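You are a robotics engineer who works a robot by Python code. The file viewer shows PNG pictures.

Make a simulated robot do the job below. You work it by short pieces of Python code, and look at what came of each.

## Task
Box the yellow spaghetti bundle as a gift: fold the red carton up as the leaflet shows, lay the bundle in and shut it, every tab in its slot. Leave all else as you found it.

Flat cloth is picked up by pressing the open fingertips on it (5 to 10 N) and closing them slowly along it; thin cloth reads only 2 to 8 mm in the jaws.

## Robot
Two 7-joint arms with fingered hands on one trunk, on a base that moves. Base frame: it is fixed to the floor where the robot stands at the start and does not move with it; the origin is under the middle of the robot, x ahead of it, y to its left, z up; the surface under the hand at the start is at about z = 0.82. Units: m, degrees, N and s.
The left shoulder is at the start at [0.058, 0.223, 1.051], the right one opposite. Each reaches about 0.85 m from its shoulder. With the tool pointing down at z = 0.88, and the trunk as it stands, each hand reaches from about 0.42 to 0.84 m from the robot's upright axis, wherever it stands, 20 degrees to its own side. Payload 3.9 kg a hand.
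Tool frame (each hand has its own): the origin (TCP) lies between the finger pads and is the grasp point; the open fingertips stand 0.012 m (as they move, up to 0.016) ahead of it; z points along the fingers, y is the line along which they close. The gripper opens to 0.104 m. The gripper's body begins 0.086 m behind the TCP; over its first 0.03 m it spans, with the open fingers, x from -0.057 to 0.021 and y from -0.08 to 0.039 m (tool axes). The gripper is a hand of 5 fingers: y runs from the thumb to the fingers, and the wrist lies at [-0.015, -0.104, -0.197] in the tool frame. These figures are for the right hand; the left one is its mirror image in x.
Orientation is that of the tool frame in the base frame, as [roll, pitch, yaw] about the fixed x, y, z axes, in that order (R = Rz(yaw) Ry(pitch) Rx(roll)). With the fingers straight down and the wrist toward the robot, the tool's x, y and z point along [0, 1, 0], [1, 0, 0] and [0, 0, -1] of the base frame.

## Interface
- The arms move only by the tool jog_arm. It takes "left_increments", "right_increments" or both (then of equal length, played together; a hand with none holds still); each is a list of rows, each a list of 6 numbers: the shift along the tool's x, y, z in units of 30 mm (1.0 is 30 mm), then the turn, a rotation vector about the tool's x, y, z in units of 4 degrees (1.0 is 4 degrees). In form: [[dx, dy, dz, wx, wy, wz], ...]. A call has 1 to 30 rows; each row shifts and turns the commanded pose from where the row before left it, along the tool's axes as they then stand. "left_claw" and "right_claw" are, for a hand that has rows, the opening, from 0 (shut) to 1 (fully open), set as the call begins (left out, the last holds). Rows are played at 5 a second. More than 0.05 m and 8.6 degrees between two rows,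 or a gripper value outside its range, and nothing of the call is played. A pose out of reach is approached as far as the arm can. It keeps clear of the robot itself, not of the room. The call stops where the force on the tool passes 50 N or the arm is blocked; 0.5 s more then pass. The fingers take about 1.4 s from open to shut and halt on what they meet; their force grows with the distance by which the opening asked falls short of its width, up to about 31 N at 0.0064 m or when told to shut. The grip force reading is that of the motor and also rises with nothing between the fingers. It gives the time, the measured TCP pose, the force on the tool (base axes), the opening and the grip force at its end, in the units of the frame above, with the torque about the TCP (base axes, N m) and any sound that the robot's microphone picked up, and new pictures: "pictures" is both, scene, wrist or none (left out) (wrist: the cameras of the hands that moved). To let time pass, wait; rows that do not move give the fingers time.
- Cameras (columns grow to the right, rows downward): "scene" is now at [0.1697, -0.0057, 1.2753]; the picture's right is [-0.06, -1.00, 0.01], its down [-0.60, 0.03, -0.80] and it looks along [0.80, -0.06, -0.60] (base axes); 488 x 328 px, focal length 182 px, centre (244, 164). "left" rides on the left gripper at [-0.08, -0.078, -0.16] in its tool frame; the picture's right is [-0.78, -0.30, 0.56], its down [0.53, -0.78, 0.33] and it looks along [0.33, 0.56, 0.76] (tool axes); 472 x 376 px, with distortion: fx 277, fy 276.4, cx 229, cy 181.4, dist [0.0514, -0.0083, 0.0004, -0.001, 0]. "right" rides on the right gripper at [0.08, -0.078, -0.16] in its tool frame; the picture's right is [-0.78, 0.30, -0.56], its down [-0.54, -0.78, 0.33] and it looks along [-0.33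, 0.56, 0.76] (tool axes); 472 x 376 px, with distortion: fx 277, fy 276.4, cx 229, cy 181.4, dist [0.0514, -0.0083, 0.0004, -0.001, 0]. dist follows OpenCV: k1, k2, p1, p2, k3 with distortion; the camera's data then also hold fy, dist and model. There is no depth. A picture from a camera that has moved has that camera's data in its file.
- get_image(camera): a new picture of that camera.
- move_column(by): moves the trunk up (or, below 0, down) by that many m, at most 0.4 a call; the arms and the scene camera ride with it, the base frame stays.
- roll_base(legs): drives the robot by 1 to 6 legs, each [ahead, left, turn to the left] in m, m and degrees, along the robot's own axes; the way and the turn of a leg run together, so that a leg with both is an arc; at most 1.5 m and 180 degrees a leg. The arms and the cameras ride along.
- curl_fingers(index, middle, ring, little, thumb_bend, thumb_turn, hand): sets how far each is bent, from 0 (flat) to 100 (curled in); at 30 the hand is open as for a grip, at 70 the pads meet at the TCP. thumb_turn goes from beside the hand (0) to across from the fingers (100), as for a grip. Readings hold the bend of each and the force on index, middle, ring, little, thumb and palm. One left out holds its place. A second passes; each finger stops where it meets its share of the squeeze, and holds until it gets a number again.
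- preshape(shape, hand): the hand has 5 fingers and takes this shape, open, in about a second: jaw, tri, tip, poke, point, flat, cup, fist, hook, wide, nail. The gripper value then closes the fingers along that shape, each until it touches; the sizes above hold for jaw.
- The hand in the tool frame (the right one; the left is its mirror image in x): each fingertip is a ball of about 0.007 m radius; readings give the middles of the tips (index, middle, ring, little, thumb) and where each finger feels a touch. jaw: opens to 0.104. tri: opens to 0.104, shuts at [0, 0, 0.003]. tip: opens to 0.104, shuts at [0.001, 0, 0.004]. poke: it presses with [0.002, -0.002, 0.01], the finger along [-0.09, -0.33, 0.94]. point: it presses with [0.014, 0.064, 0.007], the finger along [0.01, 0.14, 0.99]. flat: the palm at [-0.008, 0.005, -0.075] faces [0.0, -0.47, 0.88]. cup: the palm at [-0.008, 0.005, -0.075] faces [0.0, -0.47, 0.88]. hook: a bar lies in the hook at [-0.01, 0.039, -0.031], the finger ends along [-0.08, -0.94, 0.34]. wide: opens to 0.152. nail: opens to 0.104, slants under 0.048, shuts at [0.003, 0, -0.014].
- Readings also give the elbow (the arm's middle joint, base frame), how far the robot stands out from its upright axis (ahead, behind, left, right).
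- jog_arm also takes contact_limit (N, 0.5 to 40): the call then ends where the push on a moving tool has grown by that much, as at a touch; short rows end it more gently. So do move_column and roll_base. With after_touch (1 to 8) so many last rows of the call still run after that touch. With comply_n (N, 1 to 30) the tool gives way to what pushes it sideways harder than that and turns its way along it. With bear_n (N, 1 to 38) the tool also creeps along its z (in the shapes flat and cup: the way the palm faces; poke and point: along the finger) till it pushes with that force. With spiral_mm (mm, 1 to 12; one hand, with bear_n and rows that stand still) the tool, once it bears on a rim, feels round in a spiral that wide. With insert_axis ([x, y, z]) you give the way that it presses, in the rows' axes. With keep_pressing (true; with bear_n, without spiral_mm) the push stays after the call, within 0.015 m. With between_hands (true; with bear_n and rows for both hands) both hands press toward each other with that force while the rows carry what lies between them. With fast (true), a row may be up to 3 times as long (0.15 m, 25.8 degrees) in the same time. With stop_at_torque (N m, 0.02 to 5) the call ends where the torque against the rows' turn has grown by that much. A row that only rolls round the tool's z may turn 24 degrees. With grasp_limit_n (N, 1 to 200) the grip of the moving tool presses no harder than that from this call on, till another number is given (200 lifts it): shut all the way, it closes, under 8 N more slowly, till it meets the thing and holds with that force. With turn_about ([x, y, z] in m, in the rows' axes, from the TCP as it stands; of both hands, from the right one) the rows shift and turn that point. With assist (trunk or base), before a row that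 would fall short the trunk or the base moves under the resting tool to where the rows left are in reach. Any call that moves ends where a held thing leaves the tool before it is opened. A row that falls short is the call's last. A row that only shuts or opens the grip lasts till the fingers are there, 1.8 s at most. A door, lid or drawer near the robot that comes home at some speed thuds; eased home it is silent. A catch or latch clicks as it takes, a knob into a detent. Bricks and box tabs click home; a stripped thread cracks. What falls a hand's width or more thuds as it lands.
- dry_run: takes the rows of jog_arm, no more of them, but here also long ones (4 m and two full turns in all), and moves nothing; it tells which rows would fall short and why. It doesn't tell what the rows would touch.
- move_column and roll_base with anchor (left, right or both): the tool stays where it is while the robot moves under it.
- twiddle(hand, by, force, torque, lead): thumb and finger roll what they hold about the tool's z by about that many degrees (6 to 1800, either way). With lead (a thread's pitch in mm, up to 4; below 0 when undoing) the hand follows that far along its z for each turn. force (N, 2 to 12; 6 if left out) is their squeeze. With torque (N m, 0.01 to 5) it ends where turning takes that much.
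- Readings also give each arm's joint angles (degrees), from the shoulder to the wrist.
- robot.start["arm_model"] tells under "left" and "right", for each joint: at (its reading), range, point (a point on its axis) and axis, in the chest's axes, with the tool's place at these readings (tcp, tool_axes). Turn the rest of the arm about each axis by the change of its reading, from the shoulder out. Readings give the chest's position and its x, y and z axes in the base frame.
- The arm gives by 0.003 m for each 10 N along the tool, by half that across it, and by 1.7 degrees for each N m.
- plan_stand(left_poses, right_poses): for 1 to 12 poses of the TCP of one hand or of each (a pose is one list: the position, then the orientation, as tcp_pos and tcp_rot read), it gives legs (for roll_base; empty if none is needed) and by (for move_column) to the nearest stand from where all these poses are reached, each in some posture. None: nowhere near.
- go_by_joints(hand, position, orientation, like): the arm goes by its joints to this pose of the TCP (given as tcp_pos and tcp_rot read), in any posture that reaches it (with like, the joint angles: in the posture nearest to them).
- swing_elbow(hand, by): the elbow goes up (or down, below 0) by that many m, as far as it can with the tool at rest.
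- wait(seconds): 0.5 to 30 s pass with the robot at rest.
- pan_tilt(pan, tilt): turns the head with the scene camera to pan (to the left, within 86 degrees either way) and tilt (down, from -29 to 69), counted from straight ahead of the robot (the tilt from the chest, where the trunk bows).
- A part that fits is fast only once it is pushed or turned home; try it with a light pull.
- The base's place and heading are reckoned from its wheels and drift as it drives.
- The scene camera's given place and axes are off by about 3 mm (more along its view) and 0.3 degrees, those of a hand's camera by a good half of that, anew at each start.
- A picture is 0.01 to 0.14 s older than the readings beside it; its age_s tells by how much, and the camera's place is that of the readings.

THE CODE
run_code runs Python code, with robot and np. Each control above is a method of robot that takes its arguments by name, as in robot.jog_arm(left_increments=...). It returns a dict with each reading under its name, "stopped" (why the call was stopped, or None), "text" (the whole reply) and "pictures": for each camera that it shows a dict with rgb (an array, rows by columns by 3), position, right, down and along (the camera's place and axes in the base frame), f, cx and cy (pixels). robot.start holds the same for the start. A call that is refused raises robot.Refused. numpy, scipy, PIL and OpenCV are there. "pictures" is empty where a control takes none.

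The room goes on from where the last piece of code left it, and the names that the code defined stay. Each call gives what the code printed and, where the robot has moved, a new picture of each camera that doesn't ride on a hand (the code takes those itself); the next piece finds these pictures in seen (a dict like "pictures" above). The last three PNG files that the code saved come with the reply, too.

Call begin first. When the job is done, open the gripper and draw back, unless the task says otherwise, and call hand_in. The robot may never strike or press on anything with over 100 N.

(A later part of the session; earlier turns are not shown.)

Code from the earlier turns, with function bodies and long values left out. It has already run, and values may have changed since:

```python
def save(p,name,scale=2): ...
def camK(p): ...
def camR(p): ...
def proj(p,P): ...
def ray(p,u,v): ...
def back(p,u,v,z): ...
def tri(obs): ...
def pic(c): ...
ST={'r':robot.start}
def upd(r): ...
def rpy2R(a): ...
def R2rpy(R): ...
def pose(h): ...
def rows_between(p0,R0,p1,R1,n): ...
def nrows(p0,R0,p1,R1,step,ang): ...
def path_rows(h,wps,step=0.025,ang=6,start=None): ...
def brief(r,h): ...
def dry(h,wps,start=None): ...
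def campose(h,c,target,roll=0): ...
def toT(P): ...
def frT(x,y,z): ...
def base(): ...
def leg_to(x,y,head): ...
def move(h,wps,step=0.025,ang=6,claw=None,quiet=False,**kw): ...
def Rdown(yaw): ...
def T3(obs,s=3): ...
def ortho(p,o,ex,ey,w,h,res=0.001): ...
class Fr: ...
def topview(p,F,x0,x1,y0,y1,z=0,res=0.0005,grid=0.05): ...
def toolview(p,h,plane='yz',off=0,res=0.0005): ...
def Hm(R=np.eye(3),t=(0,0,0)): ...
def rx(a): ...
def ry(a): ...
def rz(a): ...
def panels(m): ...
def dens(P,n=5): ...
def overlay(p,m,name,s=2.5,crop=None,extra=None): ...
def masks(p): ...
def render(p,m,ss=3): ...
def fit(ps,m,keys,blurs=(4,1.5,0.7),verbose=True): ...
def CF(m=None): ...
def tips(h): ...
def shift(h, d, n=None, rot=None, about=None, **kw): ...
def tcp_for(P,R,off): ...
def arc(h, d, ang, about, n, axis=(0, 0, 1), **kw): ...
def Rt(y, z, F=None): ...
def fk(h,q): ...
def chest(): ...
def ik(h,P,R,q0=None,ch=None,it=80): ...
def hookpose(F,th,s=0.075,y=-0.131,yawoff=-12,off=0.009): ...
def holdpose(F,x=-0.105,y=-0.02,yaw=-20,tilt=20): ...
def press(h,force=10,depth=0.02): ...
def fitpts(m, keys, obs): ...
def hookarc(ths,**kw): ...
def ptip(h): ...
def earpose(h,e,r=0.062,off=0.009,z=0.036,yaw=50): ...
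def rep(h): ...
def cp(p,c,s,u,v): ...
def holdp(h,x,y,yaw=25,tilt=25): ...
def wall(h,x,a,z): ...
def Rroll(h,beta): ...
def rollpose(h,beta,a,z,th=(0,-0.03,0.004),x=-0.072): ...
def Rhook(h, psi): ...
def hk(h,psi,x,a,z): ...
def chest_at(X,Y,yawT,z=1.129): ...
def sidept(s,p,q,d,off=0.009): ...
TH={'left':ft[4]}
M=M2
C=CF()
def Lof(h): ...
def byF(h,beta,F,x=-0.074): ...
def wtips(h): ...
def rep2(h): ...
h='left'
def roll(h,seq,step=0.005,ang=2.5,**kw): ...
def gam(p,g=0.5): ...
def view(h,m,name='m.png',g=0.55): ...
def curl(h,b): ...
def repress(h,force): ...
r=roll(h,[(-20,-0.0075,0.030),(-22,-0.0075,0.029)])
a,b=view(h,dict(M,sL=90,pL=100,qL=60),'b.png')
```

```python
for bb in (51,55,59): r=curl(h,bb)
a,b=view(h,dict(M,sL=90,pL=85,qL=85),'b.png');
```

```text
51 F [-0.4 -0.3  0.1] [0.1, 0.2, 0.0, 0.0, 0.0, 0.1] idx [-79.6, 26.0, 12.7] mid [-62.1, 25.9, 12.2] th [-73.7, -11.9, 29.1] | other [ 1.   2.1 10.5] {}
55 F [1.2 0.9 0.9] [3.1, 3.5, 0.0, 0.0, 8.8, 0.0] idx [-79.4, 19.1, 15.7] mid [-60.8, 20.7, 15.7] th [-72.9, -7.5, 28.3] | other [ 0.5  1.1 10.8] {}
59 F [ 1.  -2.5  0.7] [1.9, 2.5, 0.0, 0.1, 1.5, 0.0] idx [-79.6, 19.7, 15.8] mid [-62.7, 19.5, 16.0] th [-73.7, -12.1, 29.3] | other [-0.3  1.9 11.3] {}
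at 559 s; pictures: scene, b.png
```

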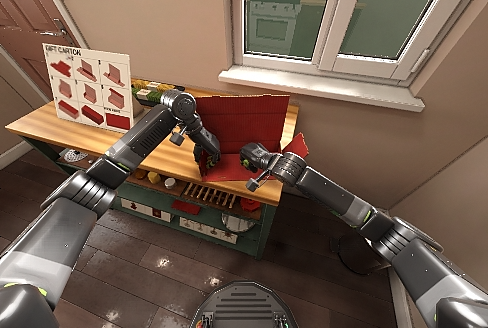

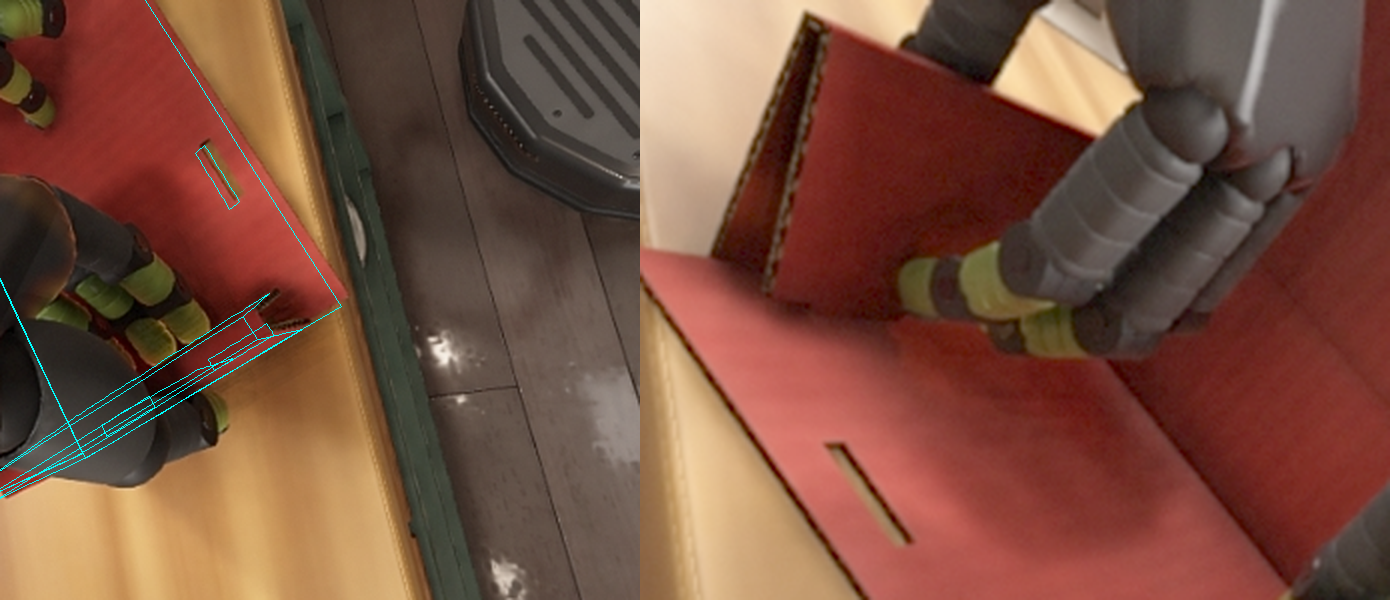

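```python
for bb in (63,67): r=curl(h,bb);print(r['left_bend'])
a,b=view(h,dict(M,sL=90,pL=90,qL=90),'b.png');
```

```text
63 F [-0.   0.3 -0.3] [0.0, 0.6, 0.0, 0.1, 0.0, 0.0] idx [-77.2, 14.4, 18.9] mid [-63.8, 12.9, 19.8] th [-74.3, -16.3, 31.6] | other [ 0.7  0.8 10.6] {'heard': 'click, click'}
[62.0, 64.0, 63.0, 63.0, 65.0, 100.0]
67 F [-1.7 -1.2 -0.2] [2.6, 3.8, 0.4, 0.0, 5.0, 0.0] idx [-80.4, 10.9, 18.8] mid [-59.3, 12.1, 20.4] th [-72.1, -10.6, 28.4] | other [ 0.1  0.5 10.9] {}
[63.0, 64.0, 65.0, 67.0, 71.0, 100.0]
at 562 s; pictures: scene, b.png
```

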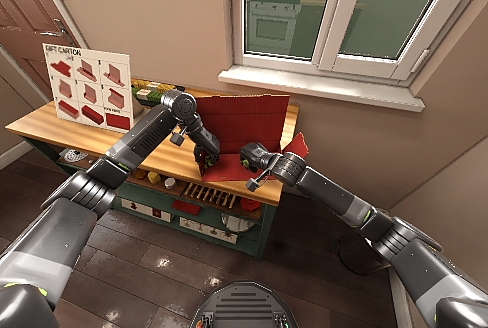

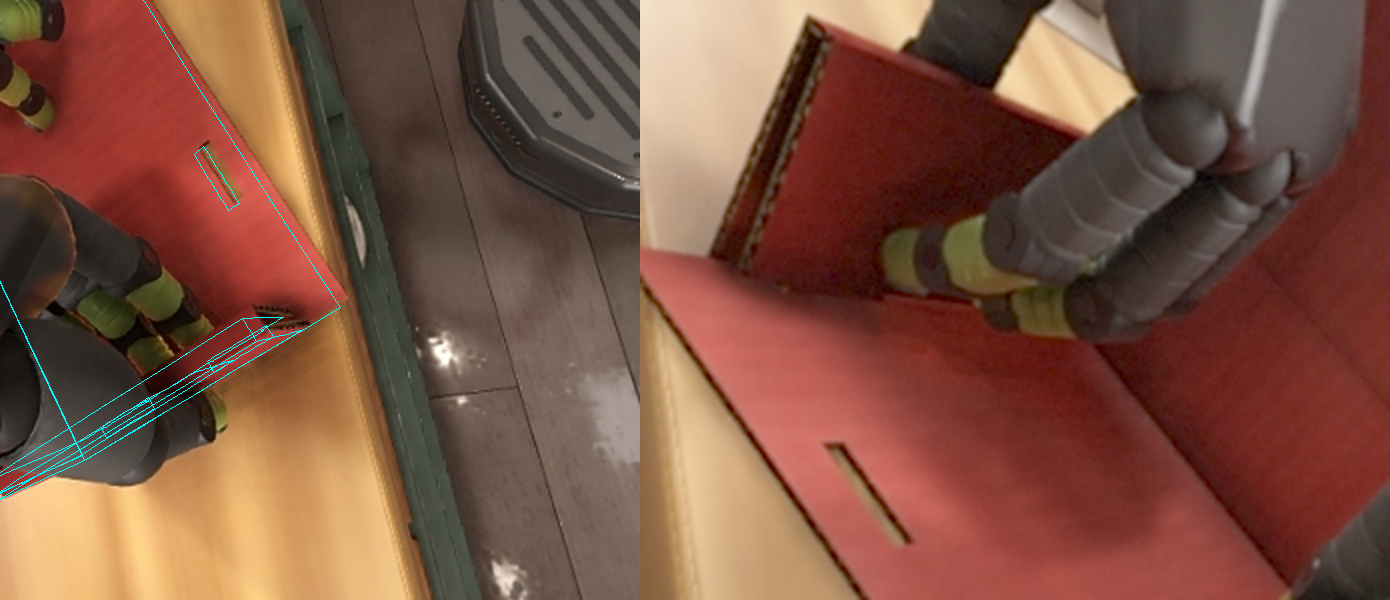

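```python
r=shift('left',[0,0,0.0],n=1)
r=upd(robot.curl_fingers(index=53,middle=53,ring=53,little=53,thumb_bend=55,hand='left'));rep2('left')
r=shift('left',[0,0,0.012],n=2);rep2('left')
P,R=pose('left')
r=move('left',[(P+C.R@[0,0.0,0.03],Rroll('left',-10)),(P+C.R@[0,0.0,0.08],Rroll('left',0))],step=0.008,ang=3)
M=dict(M,sL=90,pL=90,qL=90,eL=90)
a,b=view('left',M,'b.png');
```

```text
left t=563.1 pos=[0.5533, -0.0928, 0.8493] rot=[-158.9, -0.1, -22.0] F=[-2.3, -5.7, -0.7] gap=0.0095 ff=[3.9, 4.9, 1.0, 0.0, 4.4, 0.1] stop=None
F [-0.1  0.2 -0.2] [0.2, 0.1, 0.0, 0.0, 0.0, 0.0] idx [-79.3, 24.2, 15.0] mid [-62.9, 23.9, 15.4] th [-73.6, -28.9, 36.9] | other [ 1.1  2.7 11. ] {}
left t=566.0 pos=[0.5549, -0.0918, 0.8619] rot=[-158.3, -0.2, -22.0] F=[-0.3, 0.1, 0.0] gap=0.0414 ff=[0.0, 0.0, 0.0, 0.0, 0.0, 0.0] stop=None
F [ 0.5 -0.4  0. ] [0.2, 0.0, 0.0, 0.1, 0.0, 0.0] idx [-79.4, 25.9, 26.4] mid [-63.0, 25.4, 26.8] th [-73.9, -27.3, 48.3] | other [ 1.1  2.1 10.5] {}
left t=569.3 pos=[0.5535, -0.0909, 0.9429] rot=[-179.8, 0.2, -22.1] F=[0.4, -0.3, 0.3] gap=0.0414 ff=[0.1, 0.1, 0.0, 0.0, 0.1, 0.0] stop=None
at 569 s; pictures: scene, b.png
```

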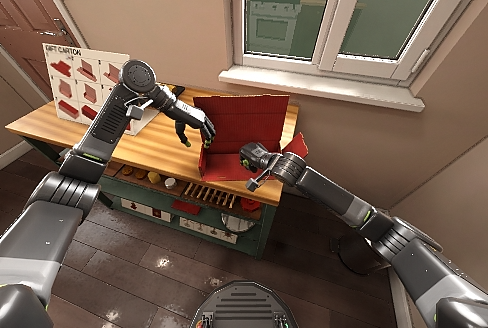

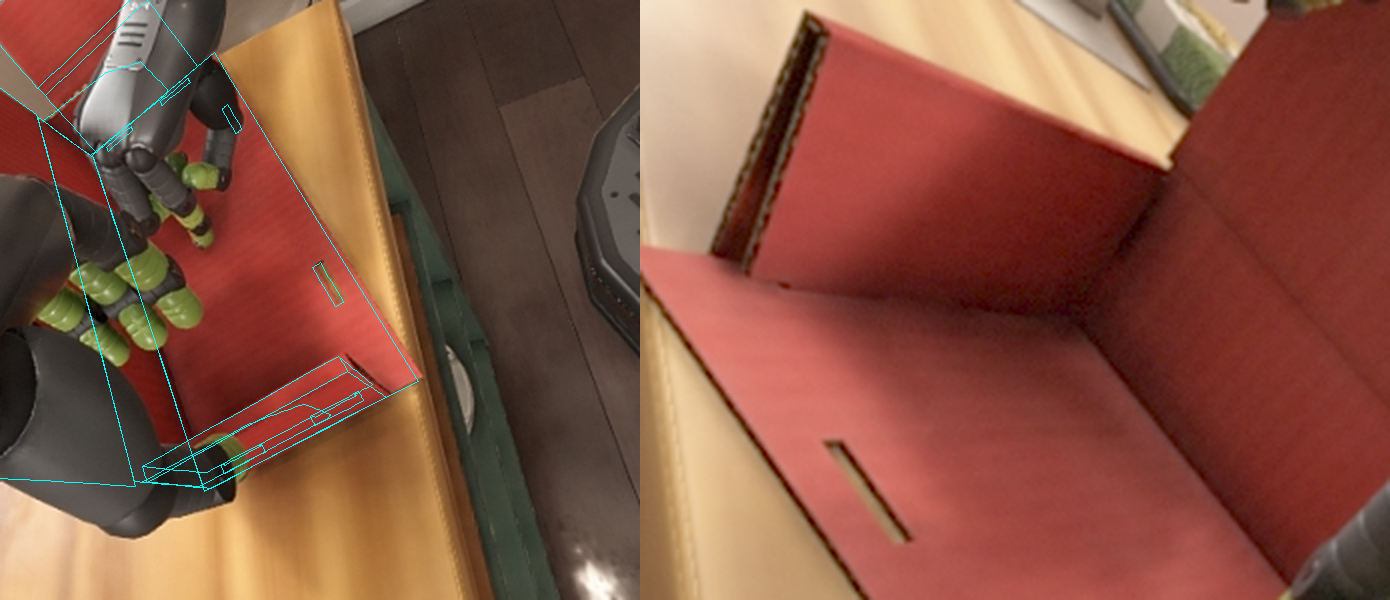

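```python
r=shift('right',[0,0,0.03])
r=move('right',[(C.w(-0.16,-0.08,0.16),None),(C.w(-0.13,-0.28,0.19),Rdown(C.yaw+45))])
r=move('left',[(C.w(-0.13,0.13,0.15),Rdown(C.yaw-45))])
upd(robot.preshape(shape='poke',hand='left'))
upd(robot.preshape(shape='jaw',hand='right'))
upd(robot.jog_arm(right_increments=[[0]*6]*2,right_claw=0.42,grasp_limit_n=20))
for i in range(2): r=upd(robot.curl_fingers(index=38,middle=38,ring=38,little=38,thumb_bend=70,thumb_turn=100,hand='right'))
ft=np.array(r['right_fingertips']);print(ft*1000,r['right_bend']);TH['right']=ft[4]
a=pic('left');b=pic('right')
M=fit([a,b],M,['x','y','yaw','sR'],blurs=(3,1.5,0.7));C=CF()
P,R=holdp('left',-0.066,0.0,yaw=35,tilt=23)
r=move('left',[(P+C.R@[-0.02,0.01,0.08],R),(P+[0,0,0.013],R)]);r=press('left',13)
h='right'
P,R=byF(h,52,(-0.085,0.088))
wps=[(C.w(-0.08,-0.29,0.16),Rroll(h,10)),(P+C.R@[0,-0.01,0.04],R)]
print(dry(h,wps+[(P,R),rollpose(h,55,-0.0095,0.045,TH[h]),rollpose(h,0,-0.0095,0.04,TH[h]),rollpose(h,-22,-0.0095,0.03,TH[h])]))
```

```text
right t=570.4 pos=[0.508, -0.2304, 0.853] rot=[156.1, 0.0, 103.4] F=[0.3, 0.2, 0.7] gap=0.0001 ff=[0.1, 0.0, 0.0, 0.1, 0.1, 0.1] stop=None
right t=575.1 pos=[0.3445, -0.4637, 1.0119] rot=[179.9, 0.1, 113.0] F=[0.3, -0.2, 0.5] gap=0.0001 ff=[0.1, 0.0, 0.1, 0.0, 0.1, 0.0] stop=None
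left t=577.8 pos=[0.4969, -0.0826, 0.9713] rot=[-180.0, 0.3, 23.2] F=[1.1, -0.3, 0.1] gap=0.0414 ff=[0.1, 0.1, 0.0, 0.0, 0.1, 0.0] stop=None
[[  6.2  47.9   4.4]
 [-11.1  49.2   4. ]
 [-27.   48.5   0.3]
 [-41.7  49.9 -14.8]
 [ -0.3  -6.4   3.5]] [38.0, 38.0, 38.0, 38.0, 73.0, 100.0]
fit {'x': 0.5666, 'y': -0.2521, 'yaw': -21.6128, 'sR': 57.8138} T [0.1805 0.1726 0.821 ] yawT 20.29 cost 269.6
left t=586.7 pos=[0.5055, -0.2264, 0.8434] rot=[156.9, -0.3, 33.2] F=[-0.9, 1.0, 0.8] gap=0.0 ff=[0.0, 0.0, 0.0, 0.0, 0.0, 0.1] stop=None
left t=589.2 pos=[0.5069, -0.2269, 0.8318] rot=[156.9, -0.2, 33.2] F=[-0.8, 0.5, 2.6] gap=0.0 ff=[1.3, 0.0, 0.0, 0.0, 0.1, 0.0] stop=stopped in row 10 (left hand): the force on the tool changed by as much as was asked; the commanded pose now lies on the row's line, as far along as the tool got
left t=590.2 pos=[0.5048, -0.2257, 0.832] rot=[156.6, -0.3, 33.3] F=[-0.3, 1.4, 4.8] gap=0.0 ff=[5.2, 0.0, 0.0, 0.0, 0.0, 0.1] stop=None
left t=590.9 pos=[0.5047, -0.2256, 0.832] rot=[156.3, -0.1, 33.3] F=[-0.7, 2.4, 9.6] gap=0.0 ff=[9.5, 0.0, 0.0, 0.0, 0.0, 0.0] stop=None
left t=591.6 pos=[0.5046, -0.2255, 0.832] rot=[156.2, -0.2, 33.3] F=[-0.6, 2.6, 10.3] gap=0.0 ff=[10.8, 0.0, 0.0, 0.0, 0.1, 0.0] stop=None
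left t=592.7 pos=[0.5047, -0.2262, 0.8327] rot=[156.1, -0.2, 33.3] F=[-2.2, 3.9, 12.7] gap=0.0 ff=[12.2, 0.0, 0.0, 0.0, 0.0, 0.0] stop=None
every row is in reach
right fingertips at the last pose, as now bent (base frame): [[0.457, -0.32, 0.831], [0.473, -0.325, 0.83], [0.489, -0.33, 0.834], [0.505, -0.329, 0.847], [0.444, -0.369, 0.852]]
at 593 s; pictures: scene
```

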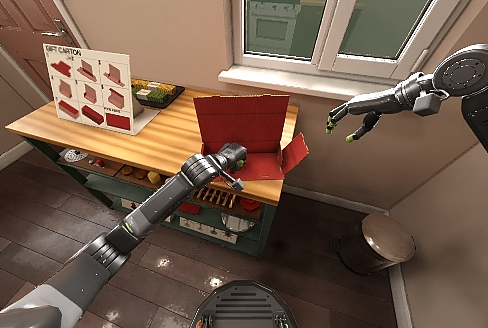

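```python
r=move(h,wps);print(toT(r['right_elbow']),r['right_joint angles'])
a=pic('left');b=pic('right');M=fit([a,b],M,['x','y','yaw'],blurs=(1.5,0.7));C=CF()
r=move(h,[byF(h,52,(-0.085,0.088))],step=0.012)
r=move(h,[byF(h,52,sidept(s,3+(s-58)*0.36,3+(s-58)*0.28,0.038)) for s in np.arange(58,91,4)],step=0.008,quiet=True);rep2(h)
r=roll(h,[(53,-0.018,0.054),(54,-0.0115,0.047)])
r=roll(h,[(be,-0.0115,0.046) for be in (50,46,42)])
view(h,dict(M,sR=90,pR=40,qR=25),'a.png')
r=roll(h,[(38,-0.0115,0.046),(34,-0.0115,0.046),(30,-0.012,0.046),(27,-0.013,0.046),(25,-0.015,0.046)])
view(h,dict(M,sR=88,pR=65,qR=30),'b.png');
```

```text
right t=596.9 pos=[0.3981, -0.4784, 0.9107] rot=[128.0, 0.1, 158.1] F=[-0.7, 0.3, 0.0] gap=0.0407 ff=[0.0, 0.1, 0.1, 0.0, 0.0, 0.0] stop=None
[-0.0052 -0.3136  0.975 ] [58.7, 33.8, -22.5, 36.0, 126.2, -106.8, -92.1]
fit {'x': 0.5679, 'y': -0.2517, 'yaw': -21.0963} T [0.1812 0.1738 0.821 ] yawT 20.8 cost 744.0
right t=598.1 pos=[0.4049, -0.4699, 0.872] rot=[127.7, 0.1, 159.2] F=[-0.2, -0.3, 0.4] gap=0.0407 ff=[0.1, 0.0, 0.0, 0.0, 0.1, 0.1] stop=None
F [-0.4 -2.  -0.1] [1.4, 0.0, 0.0, 0.0, 0.0, 0.0] idx [-80.6, 9.8, 102.6] mid [-63.3, 8.5, 103.3] th [-73.7, -25.0, 59.4] | other [-2.9  3.  11.4] {}
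F [ 1.1 -2.8  1.7] [0.0, 2.7, 0.0, 0.0, 0.0, 0.1] idx [-80.7, 20.9, 91.3] mid [-63.2, 18.0, 89.7] th [-74.0, -12.2, 46.8] | other [-2.1  2.  10.7] {}
F [ 0.  -0.9  2.2] [0.7, 1.6, 0.1, 0.0, 0.0, 0.0] idx [-80.8, 31.2, 82.3] mid [-63.9, 32.1, 82.6] th [-74.8, -10.6, 46.0] | other [-1.8  0.7  9.7] {}
F [-0.5 -0.2  2. ] [0.4, 1.6, 0.0, 0.1, 0.0, 0.0] idx [-79.3, 34.0, 68.8] mid [-62.5, 34.2, 69.0] th [-73.9, -16.0, 45.5] | other [-0.9  0.1 10.8] {}
at 612 s; pictures: scene, a.png, b.png
```

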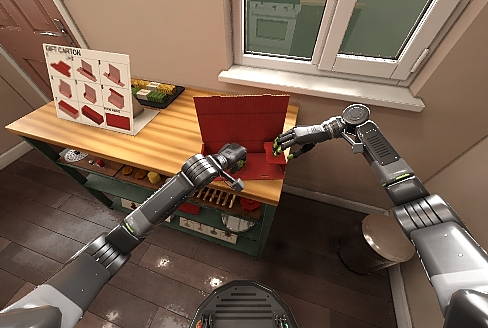

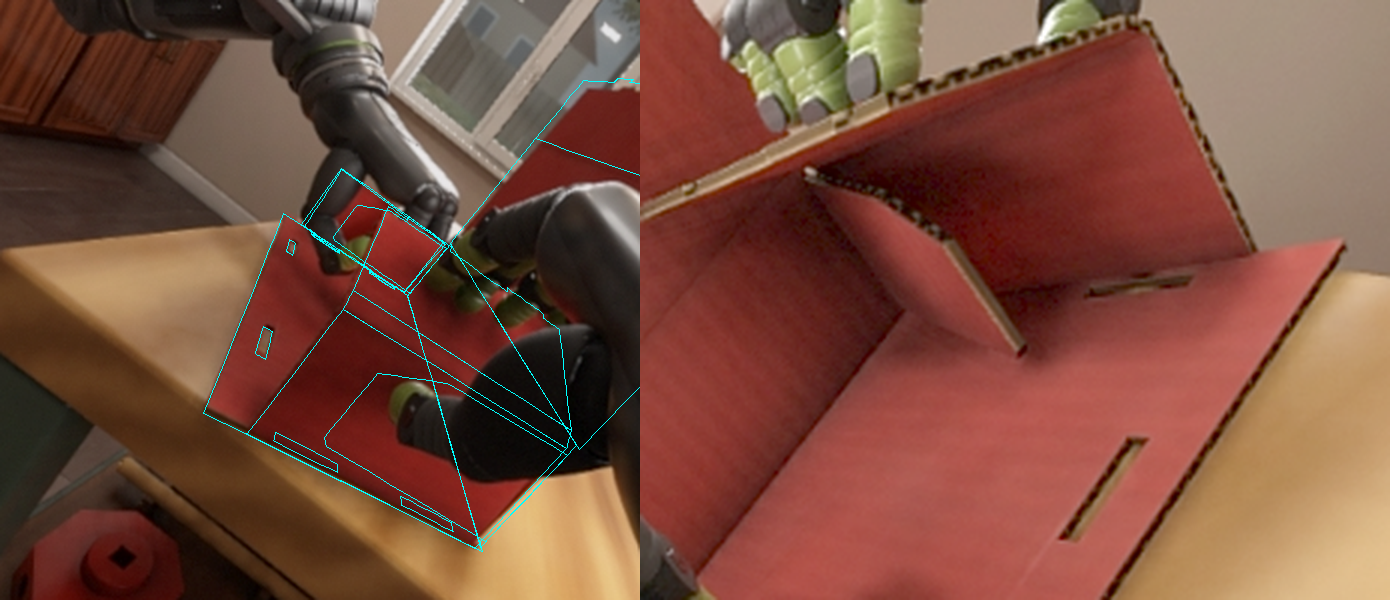

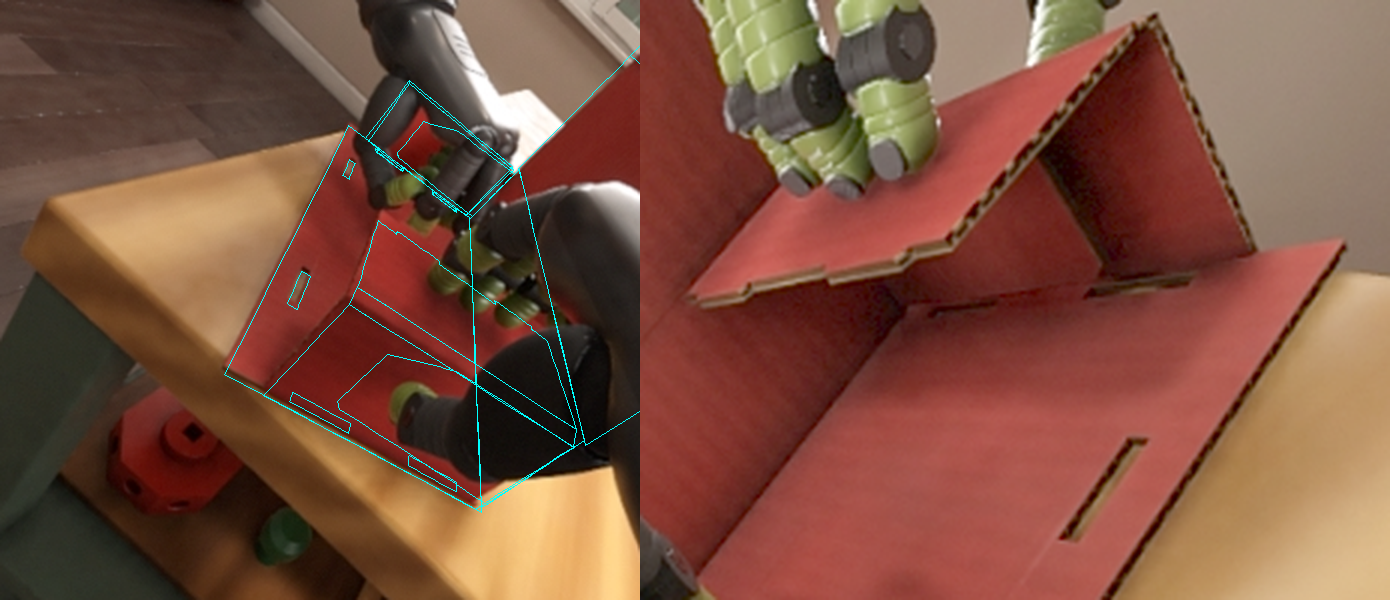

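```python
r=roll(h,[(20,-0.014,0.045),(16,-0.013,0.045),(12,-0.012,0.044),(8,-0.0115,0.043),(4,-0.011,0.042),(0,-0.011,0.040),(-4,-0.011,0.038)])
r=curl(h,43)
r=roll(h,[(-10,-0.011,0.035)])
r=curl(h,46)
r=roll(h,[(-16,-0.0105,0.032),(-22,-0.0105,0.031)])
a,b=view(h,dict(M,sR=89,pR=95,qR=60),'b.png');
```

```text
F [-0.2 -0.3  1.2] [0.6, 0.8, 0.1, 0.0, 0.0, 0.1] idx [-78.8, 48.6, 34.7] mid [-58.3, 48.9, 36.2] th [-72.1, -8.4, 38.1] | other [-2.6  0.5 10.9] {}
43 F [0.2 1.8 1.4] [0.9, 1.2, 0.0, 0.0, 0.0, 0.0] idx [-77.7, 40.7, 34.4] mid [-63.8, 41.4, 34.0] th [-72.3, -10.3, 38.2] | other [-1.9  0.  11.4] {}
F [1.7 0.6 1.1] [0.0, 2.6, 0.1, 0.1, 0.0, 0.0] idx [-81.2, 34.6, 26.4] mid [-70.2, 32.7, 25.2] th [-76.3, -15.1, 36.0] | other [-2.8  0.8 11.2] {}
46 F [-1.6  2.2  0.4] [1.2, 0.9, 0.0, 0.0, 0.0, 0.0] idx [-80.9, 29.5, 26.7] mid [-62.8, 28.6, 28.8] th [-76.3, -15.4, 35.7] | other [-1.4  0.4 11.2] {}
F [1.  1.1 1.6] [0.2, 2.0, 0.0, 0.0, 0.1, 0.0] idx [-79.3, 33.5, 14.1] mid [-63.5, 32.4, 12.8] th [-75.4, -10.9, 32.6] | other [-1.3  0.7 10.5] {}
at 624 s; pictures: scene, b.png
```

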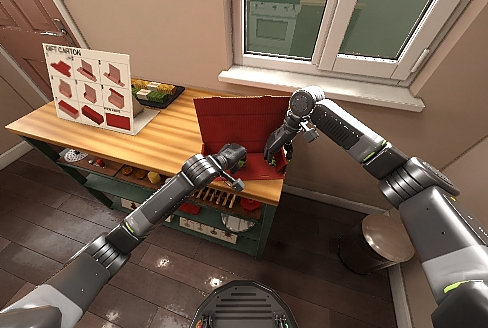

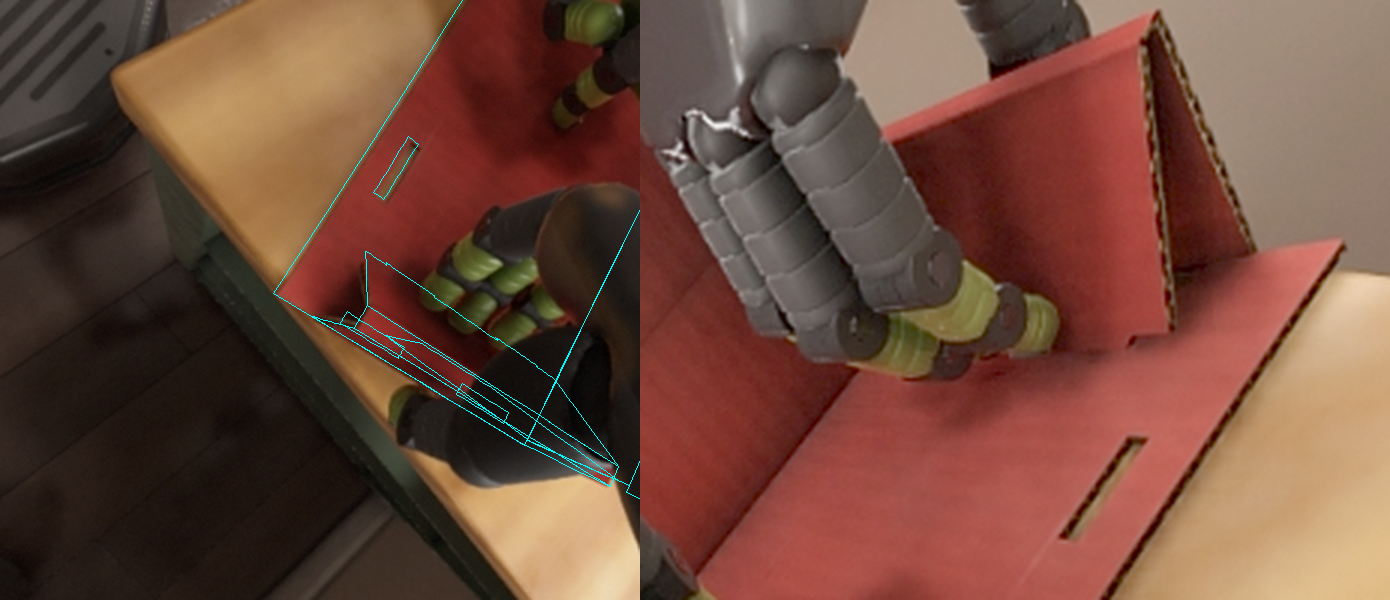

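```python
HEARD=[]
def upd(r):
    if r.get('heard'): HEARD.append((r['t'],r['heard']));print('HEARD',r['heard'])
    if 'left_tcp_pos' in r and 'right_tcp_pos' in r: ST['r']=r
    else:
        d=dict(ST['r']);d.update(r);ST['r']=d
    return r
for bb in (50,54,58,62,65):
    r=curl(h,bb)
    if HEARD: break
a,b=view(h,dict(M,sR=90,pR=90,qR=90),'b.png');
```

```text
50 F [0.9 1.3 2.7] [1.7, 6.0, 0.1, 0.0, 4.7, 0.1] idx [-84.4, 29.0, 16.4] mid [-63.5, 27.8, 17.9] th [-75.8, -9.3, 33.5] | other [-1.4 -1.  10.8] {}
54 F [1.  4.9 2.4] [4.3, 4.8, 0.1, 0.0, 3.1, 0.0] idx [-80.7, 26.1, 18.7] mid [-63.0, 26.3, 17.1] th [-73.9, -10.0, 34.2] | other [-1.1 -2.5 10.5] {}
58 F [0.6 2.1 2. ] [5.5, 3.4, 2.4, 0.0, 9.1, 0.0] idx [-80.7, 21.3, 19.7] mid [-64.2, 22.1, 17.8] th [-75.2, -8.9, 32.4] | other [-1.  -2.2 10.1] {}
62 F [1.  5.3 1.1] [5.7, 3.5, 2.2, 0.1, 4.7, 0.0] idx [-79.8, 19.8, 19.8] mid [-62.6, 20.9, 19.3] th [-74.0, -10.9, 34.8] | other [-0.9 -2.5 11.1] {}
65 F [-0.9  1.9  0.3] [4.1, 2.0, 3.0, 0.1, 7.3, 0.0] idx [-81.3, 14.1, 19.3] mid [-63.0, 15.0, 18.7] th [-75.0, -7.8, 32.3] | other [-1.2 -1.7 10.6] {}
at 633 s; pictures: scene, b.png
```

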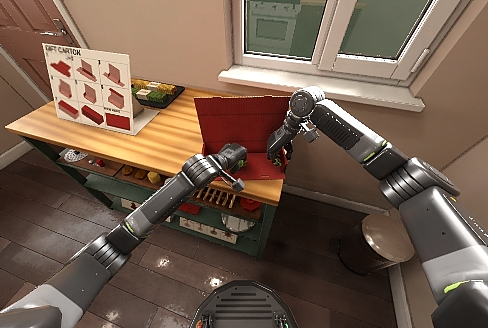

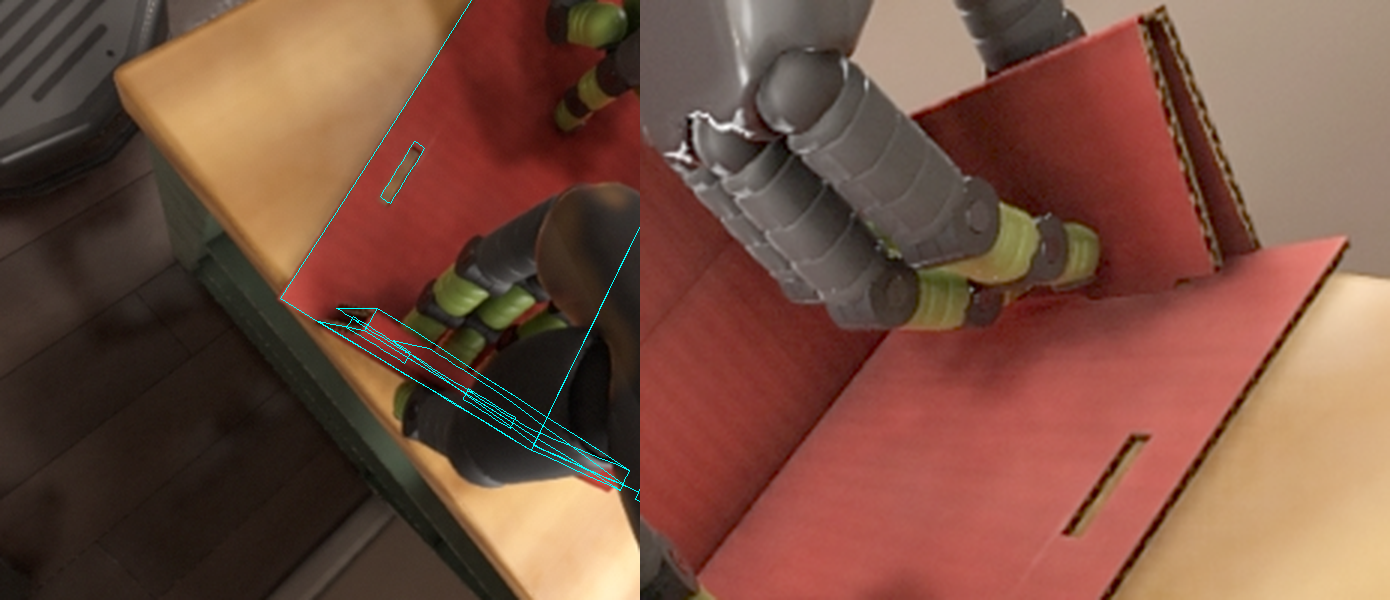

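```python
for bb in (68,71):
    r=curl(h,bb);print(r['right_bend'])
    if HEARD: break
a,b=view(h,dict(M,sR=90,pR=90,qR=90),'b.png');
```

```text
68 F [0.2 4.8 0.1] [3.8, 2.0, 2.8, 0.0, 3.5, 0.0] idx [-81.9, 12.0, 19.0] mid [-62.6, 11.6, 19.4] th [-74.0, -11.2, 30.9] | other [-1.3 -3.5 10.9] {}
[60.0, 62.0, 65.0, 68.0, 71.0, 100.0]
71 F [-1.1  3.5 -0.3] [4.5, 5.5, 6.0, 0.0, 11.8, 0.0] idx [-81.4, 10.9, 20.0] mid [-63.1, 10.2, 19.3] th [-74.6, -10.7, 31.5] | other [-0.1 -3.9  9.6] {}
[62.0, 63.0, 66.0, 71.0, 71.0, 100.0]
at 636 s; pictures: scene, b.png
```

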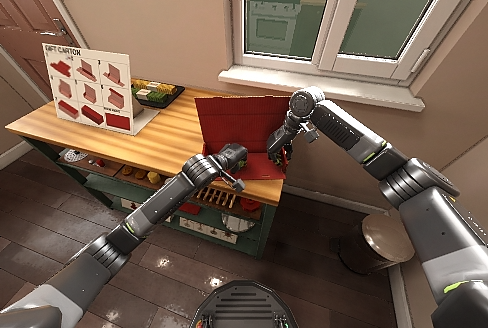

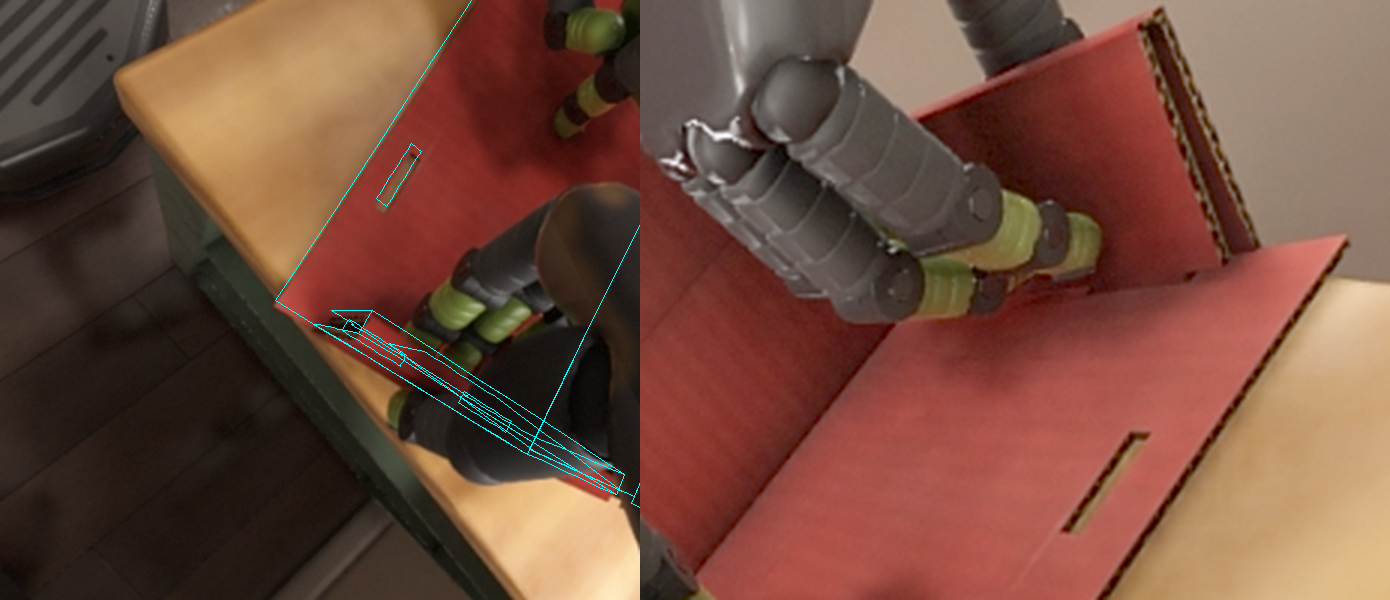

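```python
for i in range(3):
    r=shift('right',[0,0,-0.002],n=1,hold=2);rep2('right')
    if HEARD: break
a,b=view(h,dict(M,sR=90,pR=90,qR=90),'b.png');
```

```text
right t=637.1 pos=[0.4454, -0.3593, 0.8513] rot=[-158.7, 0.0, 159.3] F=[0.5, 3.5, 0.5] gap=0.0089 ff=[4.3, 5.7, 5.8, 0.1, 12.2, 0.1] stop=None
F [-1.4  4.1  0. ] [4.2, 5.7, 5.8, 0.0, 12.2, 0.1] idx [-81.0, 9.7, 18.9] mid [-64.2, 9.9, 20.2] th [-75.1, -11.0, 30.9] | other [ 1.1 -4.5 10.9] {}
right t=638.8 pos=[0.4455, -0.3592, 0.851] rot=[-158.7, 0.1, 159.3] F=[-0.8, 2.9, 4.4] gap=0.0089 ff=[4.1, 5.9, 5.6, 0.0, 12.8, 0.1] stop=None
F [-0.5  3.   4.3] [4.1, 5.9, 5.4, 0.0, 12.9, 0.0] idx [-80.9, 9.9, 18.6] mid [-64.1, 10.0, 19.9] th [-75.0, -10.9, 30.6] | other [ 1.  -3.7 10. ] {}
right t=640.5 pos=[0.4464, -0.3579, 0.8487] rot=[-158.6, 0.1, 159.3] F=[2.4, 5.2, 2.9] gap=0.0089 ff=[4.2, 5.4, 4.8, 0.0, 8.0, 0.1] stop=None
F [-1.9  5.9  6. ] [3.9, 5.3, 4.3, 0.0, 8.3, 0.0] idx [-81.4, 9.5, 18.6] mid [-63.6, 9.9, 19.0] th [-75.1, -12.0, 28.3] | other [ 1.5 -4.9 10.2] {}
at 641 s; pictures: scene, b.png
```

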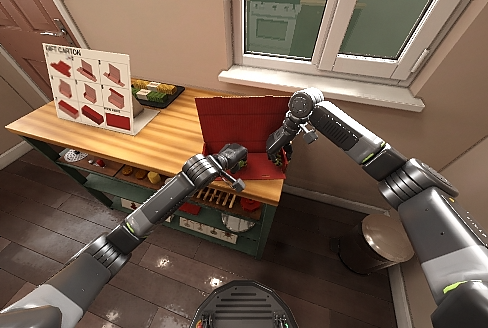

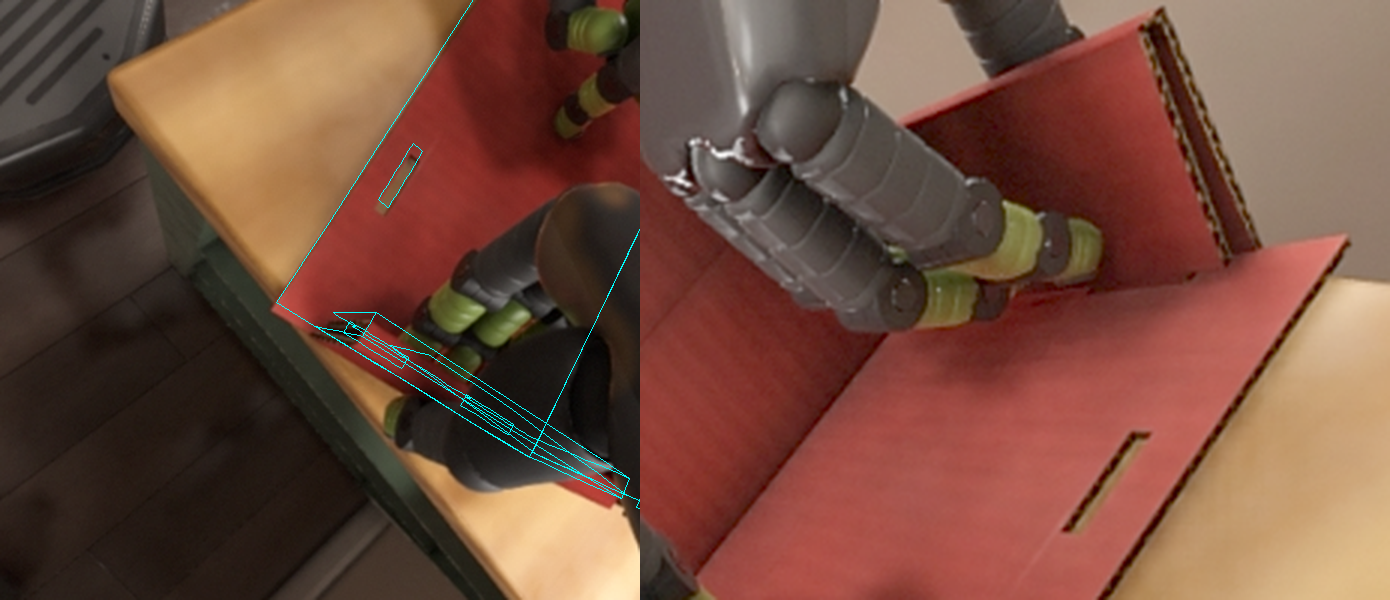

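```python
a=pic('left');b=pic('right')
M2=fit([a],dict(M,sR=90,pR=90,qR=90,eR=90),['x','y','yaw'],blurs=(1.5,0.7));print(C.l([M2['x'],M2['y'],M2['z']])*1000)
i1=overlay(gam(a,0.55),None,None,9,crop=(300,0,440,125));i1.save('a.png')
overlay(gam(a,0.55),M2,'b.png',6,crop=(290,0,450,125));
```

```text
fit {'x': 0.5692, 'y': -0.2591, 'yaw': -21.8666} T [0.1872 0.1691 0.821 ] yawT 20.03 cost 484.5
[ 3.9548 -6.4952  0.    ]
at 641 s; pictures: a.png, b.png
```

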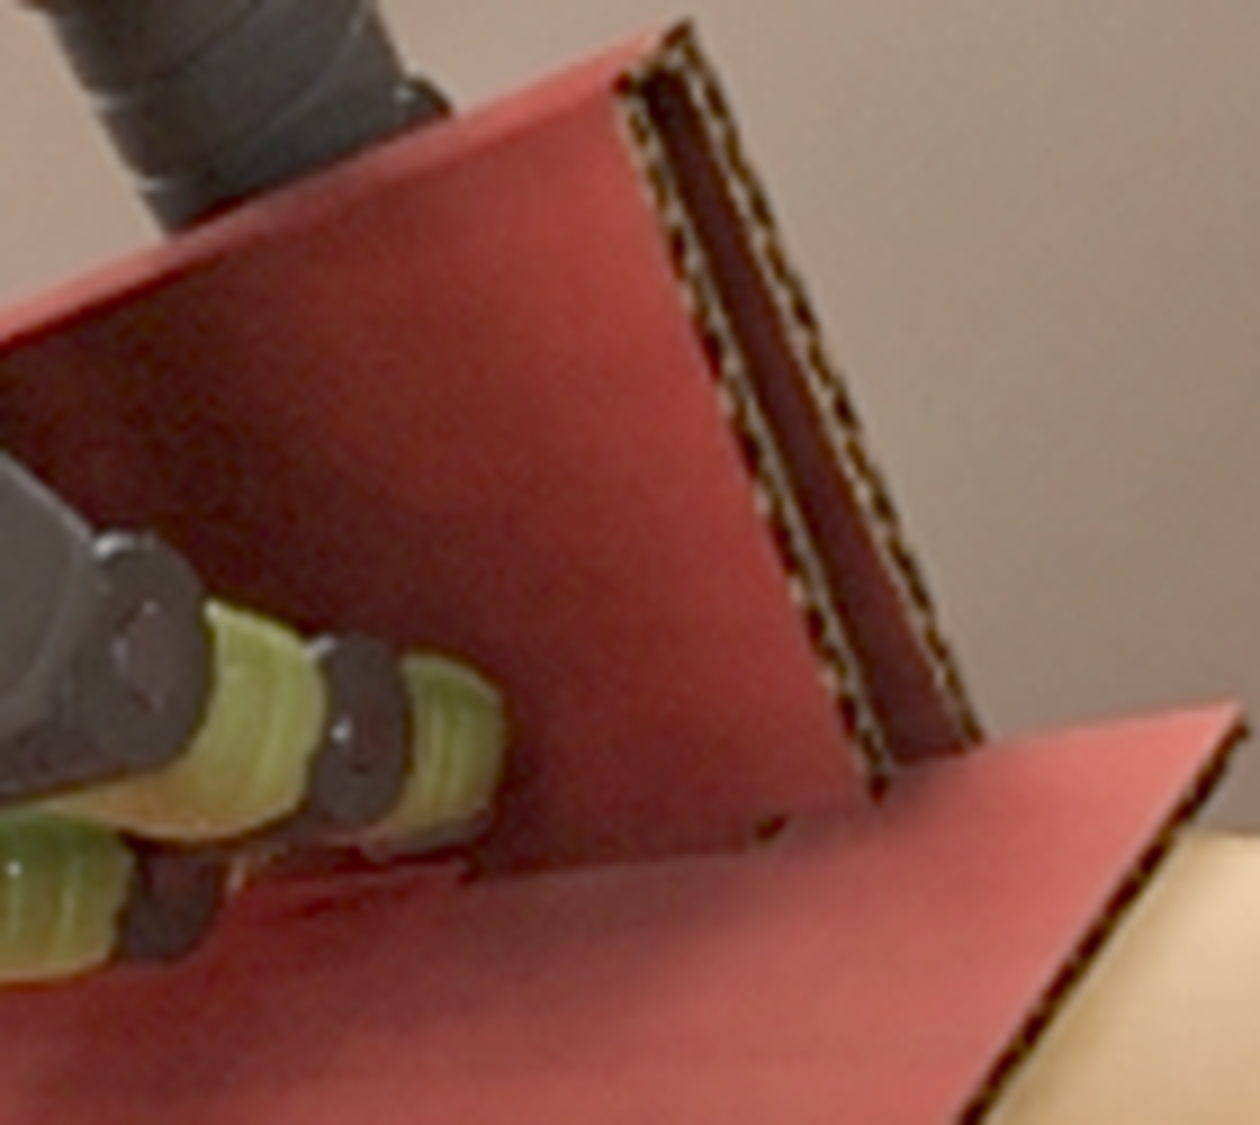

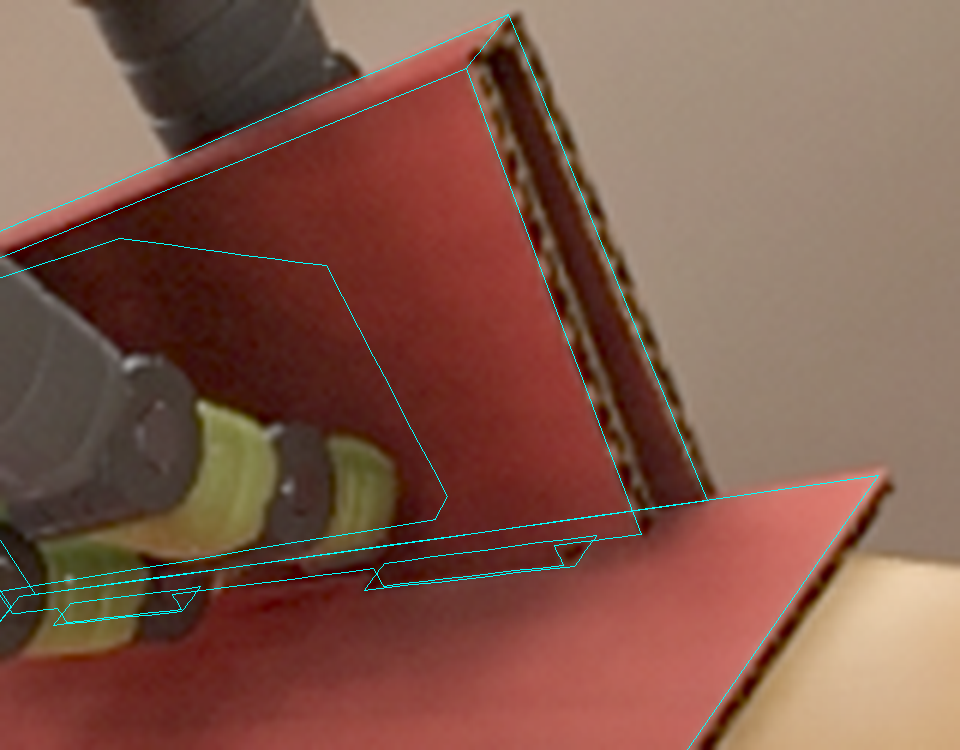

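```python
r=upd(robot.curl_fingers(index=63,middle=63,ring=62,little=60,hand='right'));rep2('right')
if not HEARD:
    r=upd(robot.curl_fingers(index=61,middle=61,ring=60,little=60,hand='right'));rep2('right')
a=pic('left');overlay(gam(a,0.55),None,'a.png',7,crop=(300,0,440,125));
```

```text
HEARD click, click, click, click
F [-1.3  2.5  3.2] [2.6, 1.2, 0.1, 0.0, 1.7, 0.0] idx [-79.9, 9.8, 15.7] mid [-62.7, 10.3, 16.0] th [-74.6, -12.9, 27.3] | other [ 1.9 -3.9 10.6] {}
at 643 s; pictures: scene, a.png
```

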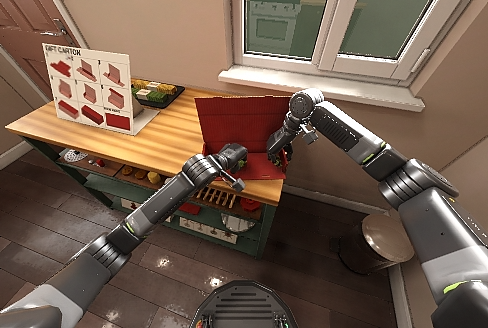

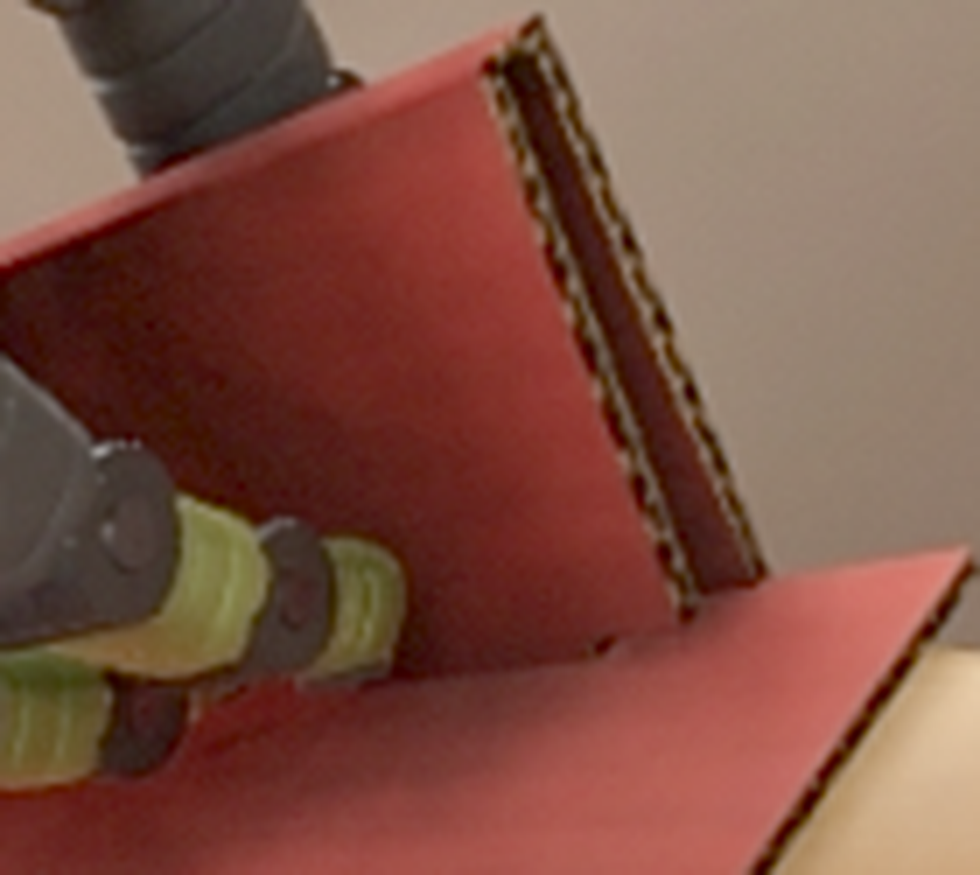

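```python
HEARD.clear()
r=upd(robot.curl_fingers(index=53,middle=53,ring=53,little=53,thumb_bend=55,hand='right'));rep2('right')
r=shift('right',[0,0,0.014],n=2)
P,R=pose('right')
r=move('right',[(P+C.R@[0,0.0,0.03],Rroll('right',-10)),(P+C.R@[0,0.0,0.08],Rroll('right',0))],step=0.008,ang=3)
M=dict(M,sR=90,pR=90,qR=90,eR=90)
a=pic('left');b=pic('right')
M=fit([a,b],M,['x','y','yaw'],blurs=(3,1.5,0.7));C=CF()
overlay(gam(a,0.55),None,'a.png',6,crop=(240,0,440,135));overlay(gam(b,0.7),M,'b.png',2);
```

```text
F [-0.5 -0.4 -0.8] [0.0, 0.1, 0.1, 0.0, 0.0, 0.1] idx [-81.8, 20.6, 11.0] mid [-65.3, 21.9, 10.3] th [-76.2, -29.7, 32.4] | other [-0.9 -2.3 10.5] {}
right t=646.2 pos=[0.4447, -0.3614, 0.8607] rot=[-158.0, 0.2, 159.0] F=[0.3, -1.0, 0.2] gap=0.0414 ff=[0.0, 0.0, 0.0, 0.0, 0.0, 0.0] stop=None
right t=648.9 pos=[0.444, -0.3625, 0.9399] rot=[179.9, 0.2, 158.7] F=[0.2, -0.2, 0.3] gap=0.0414 ff=[0.0, 0.1, 0.1, 0.0, 0.0, 0.0] stop=None
fit {'x': 0.5669, 'y': -0.2572, 'yaw': -21.5285} T [0.1841 0.1689 0.821 ] yawT 20.37 cost 1045.1
at 649 s; pictures: scene, a.png, b.png
```

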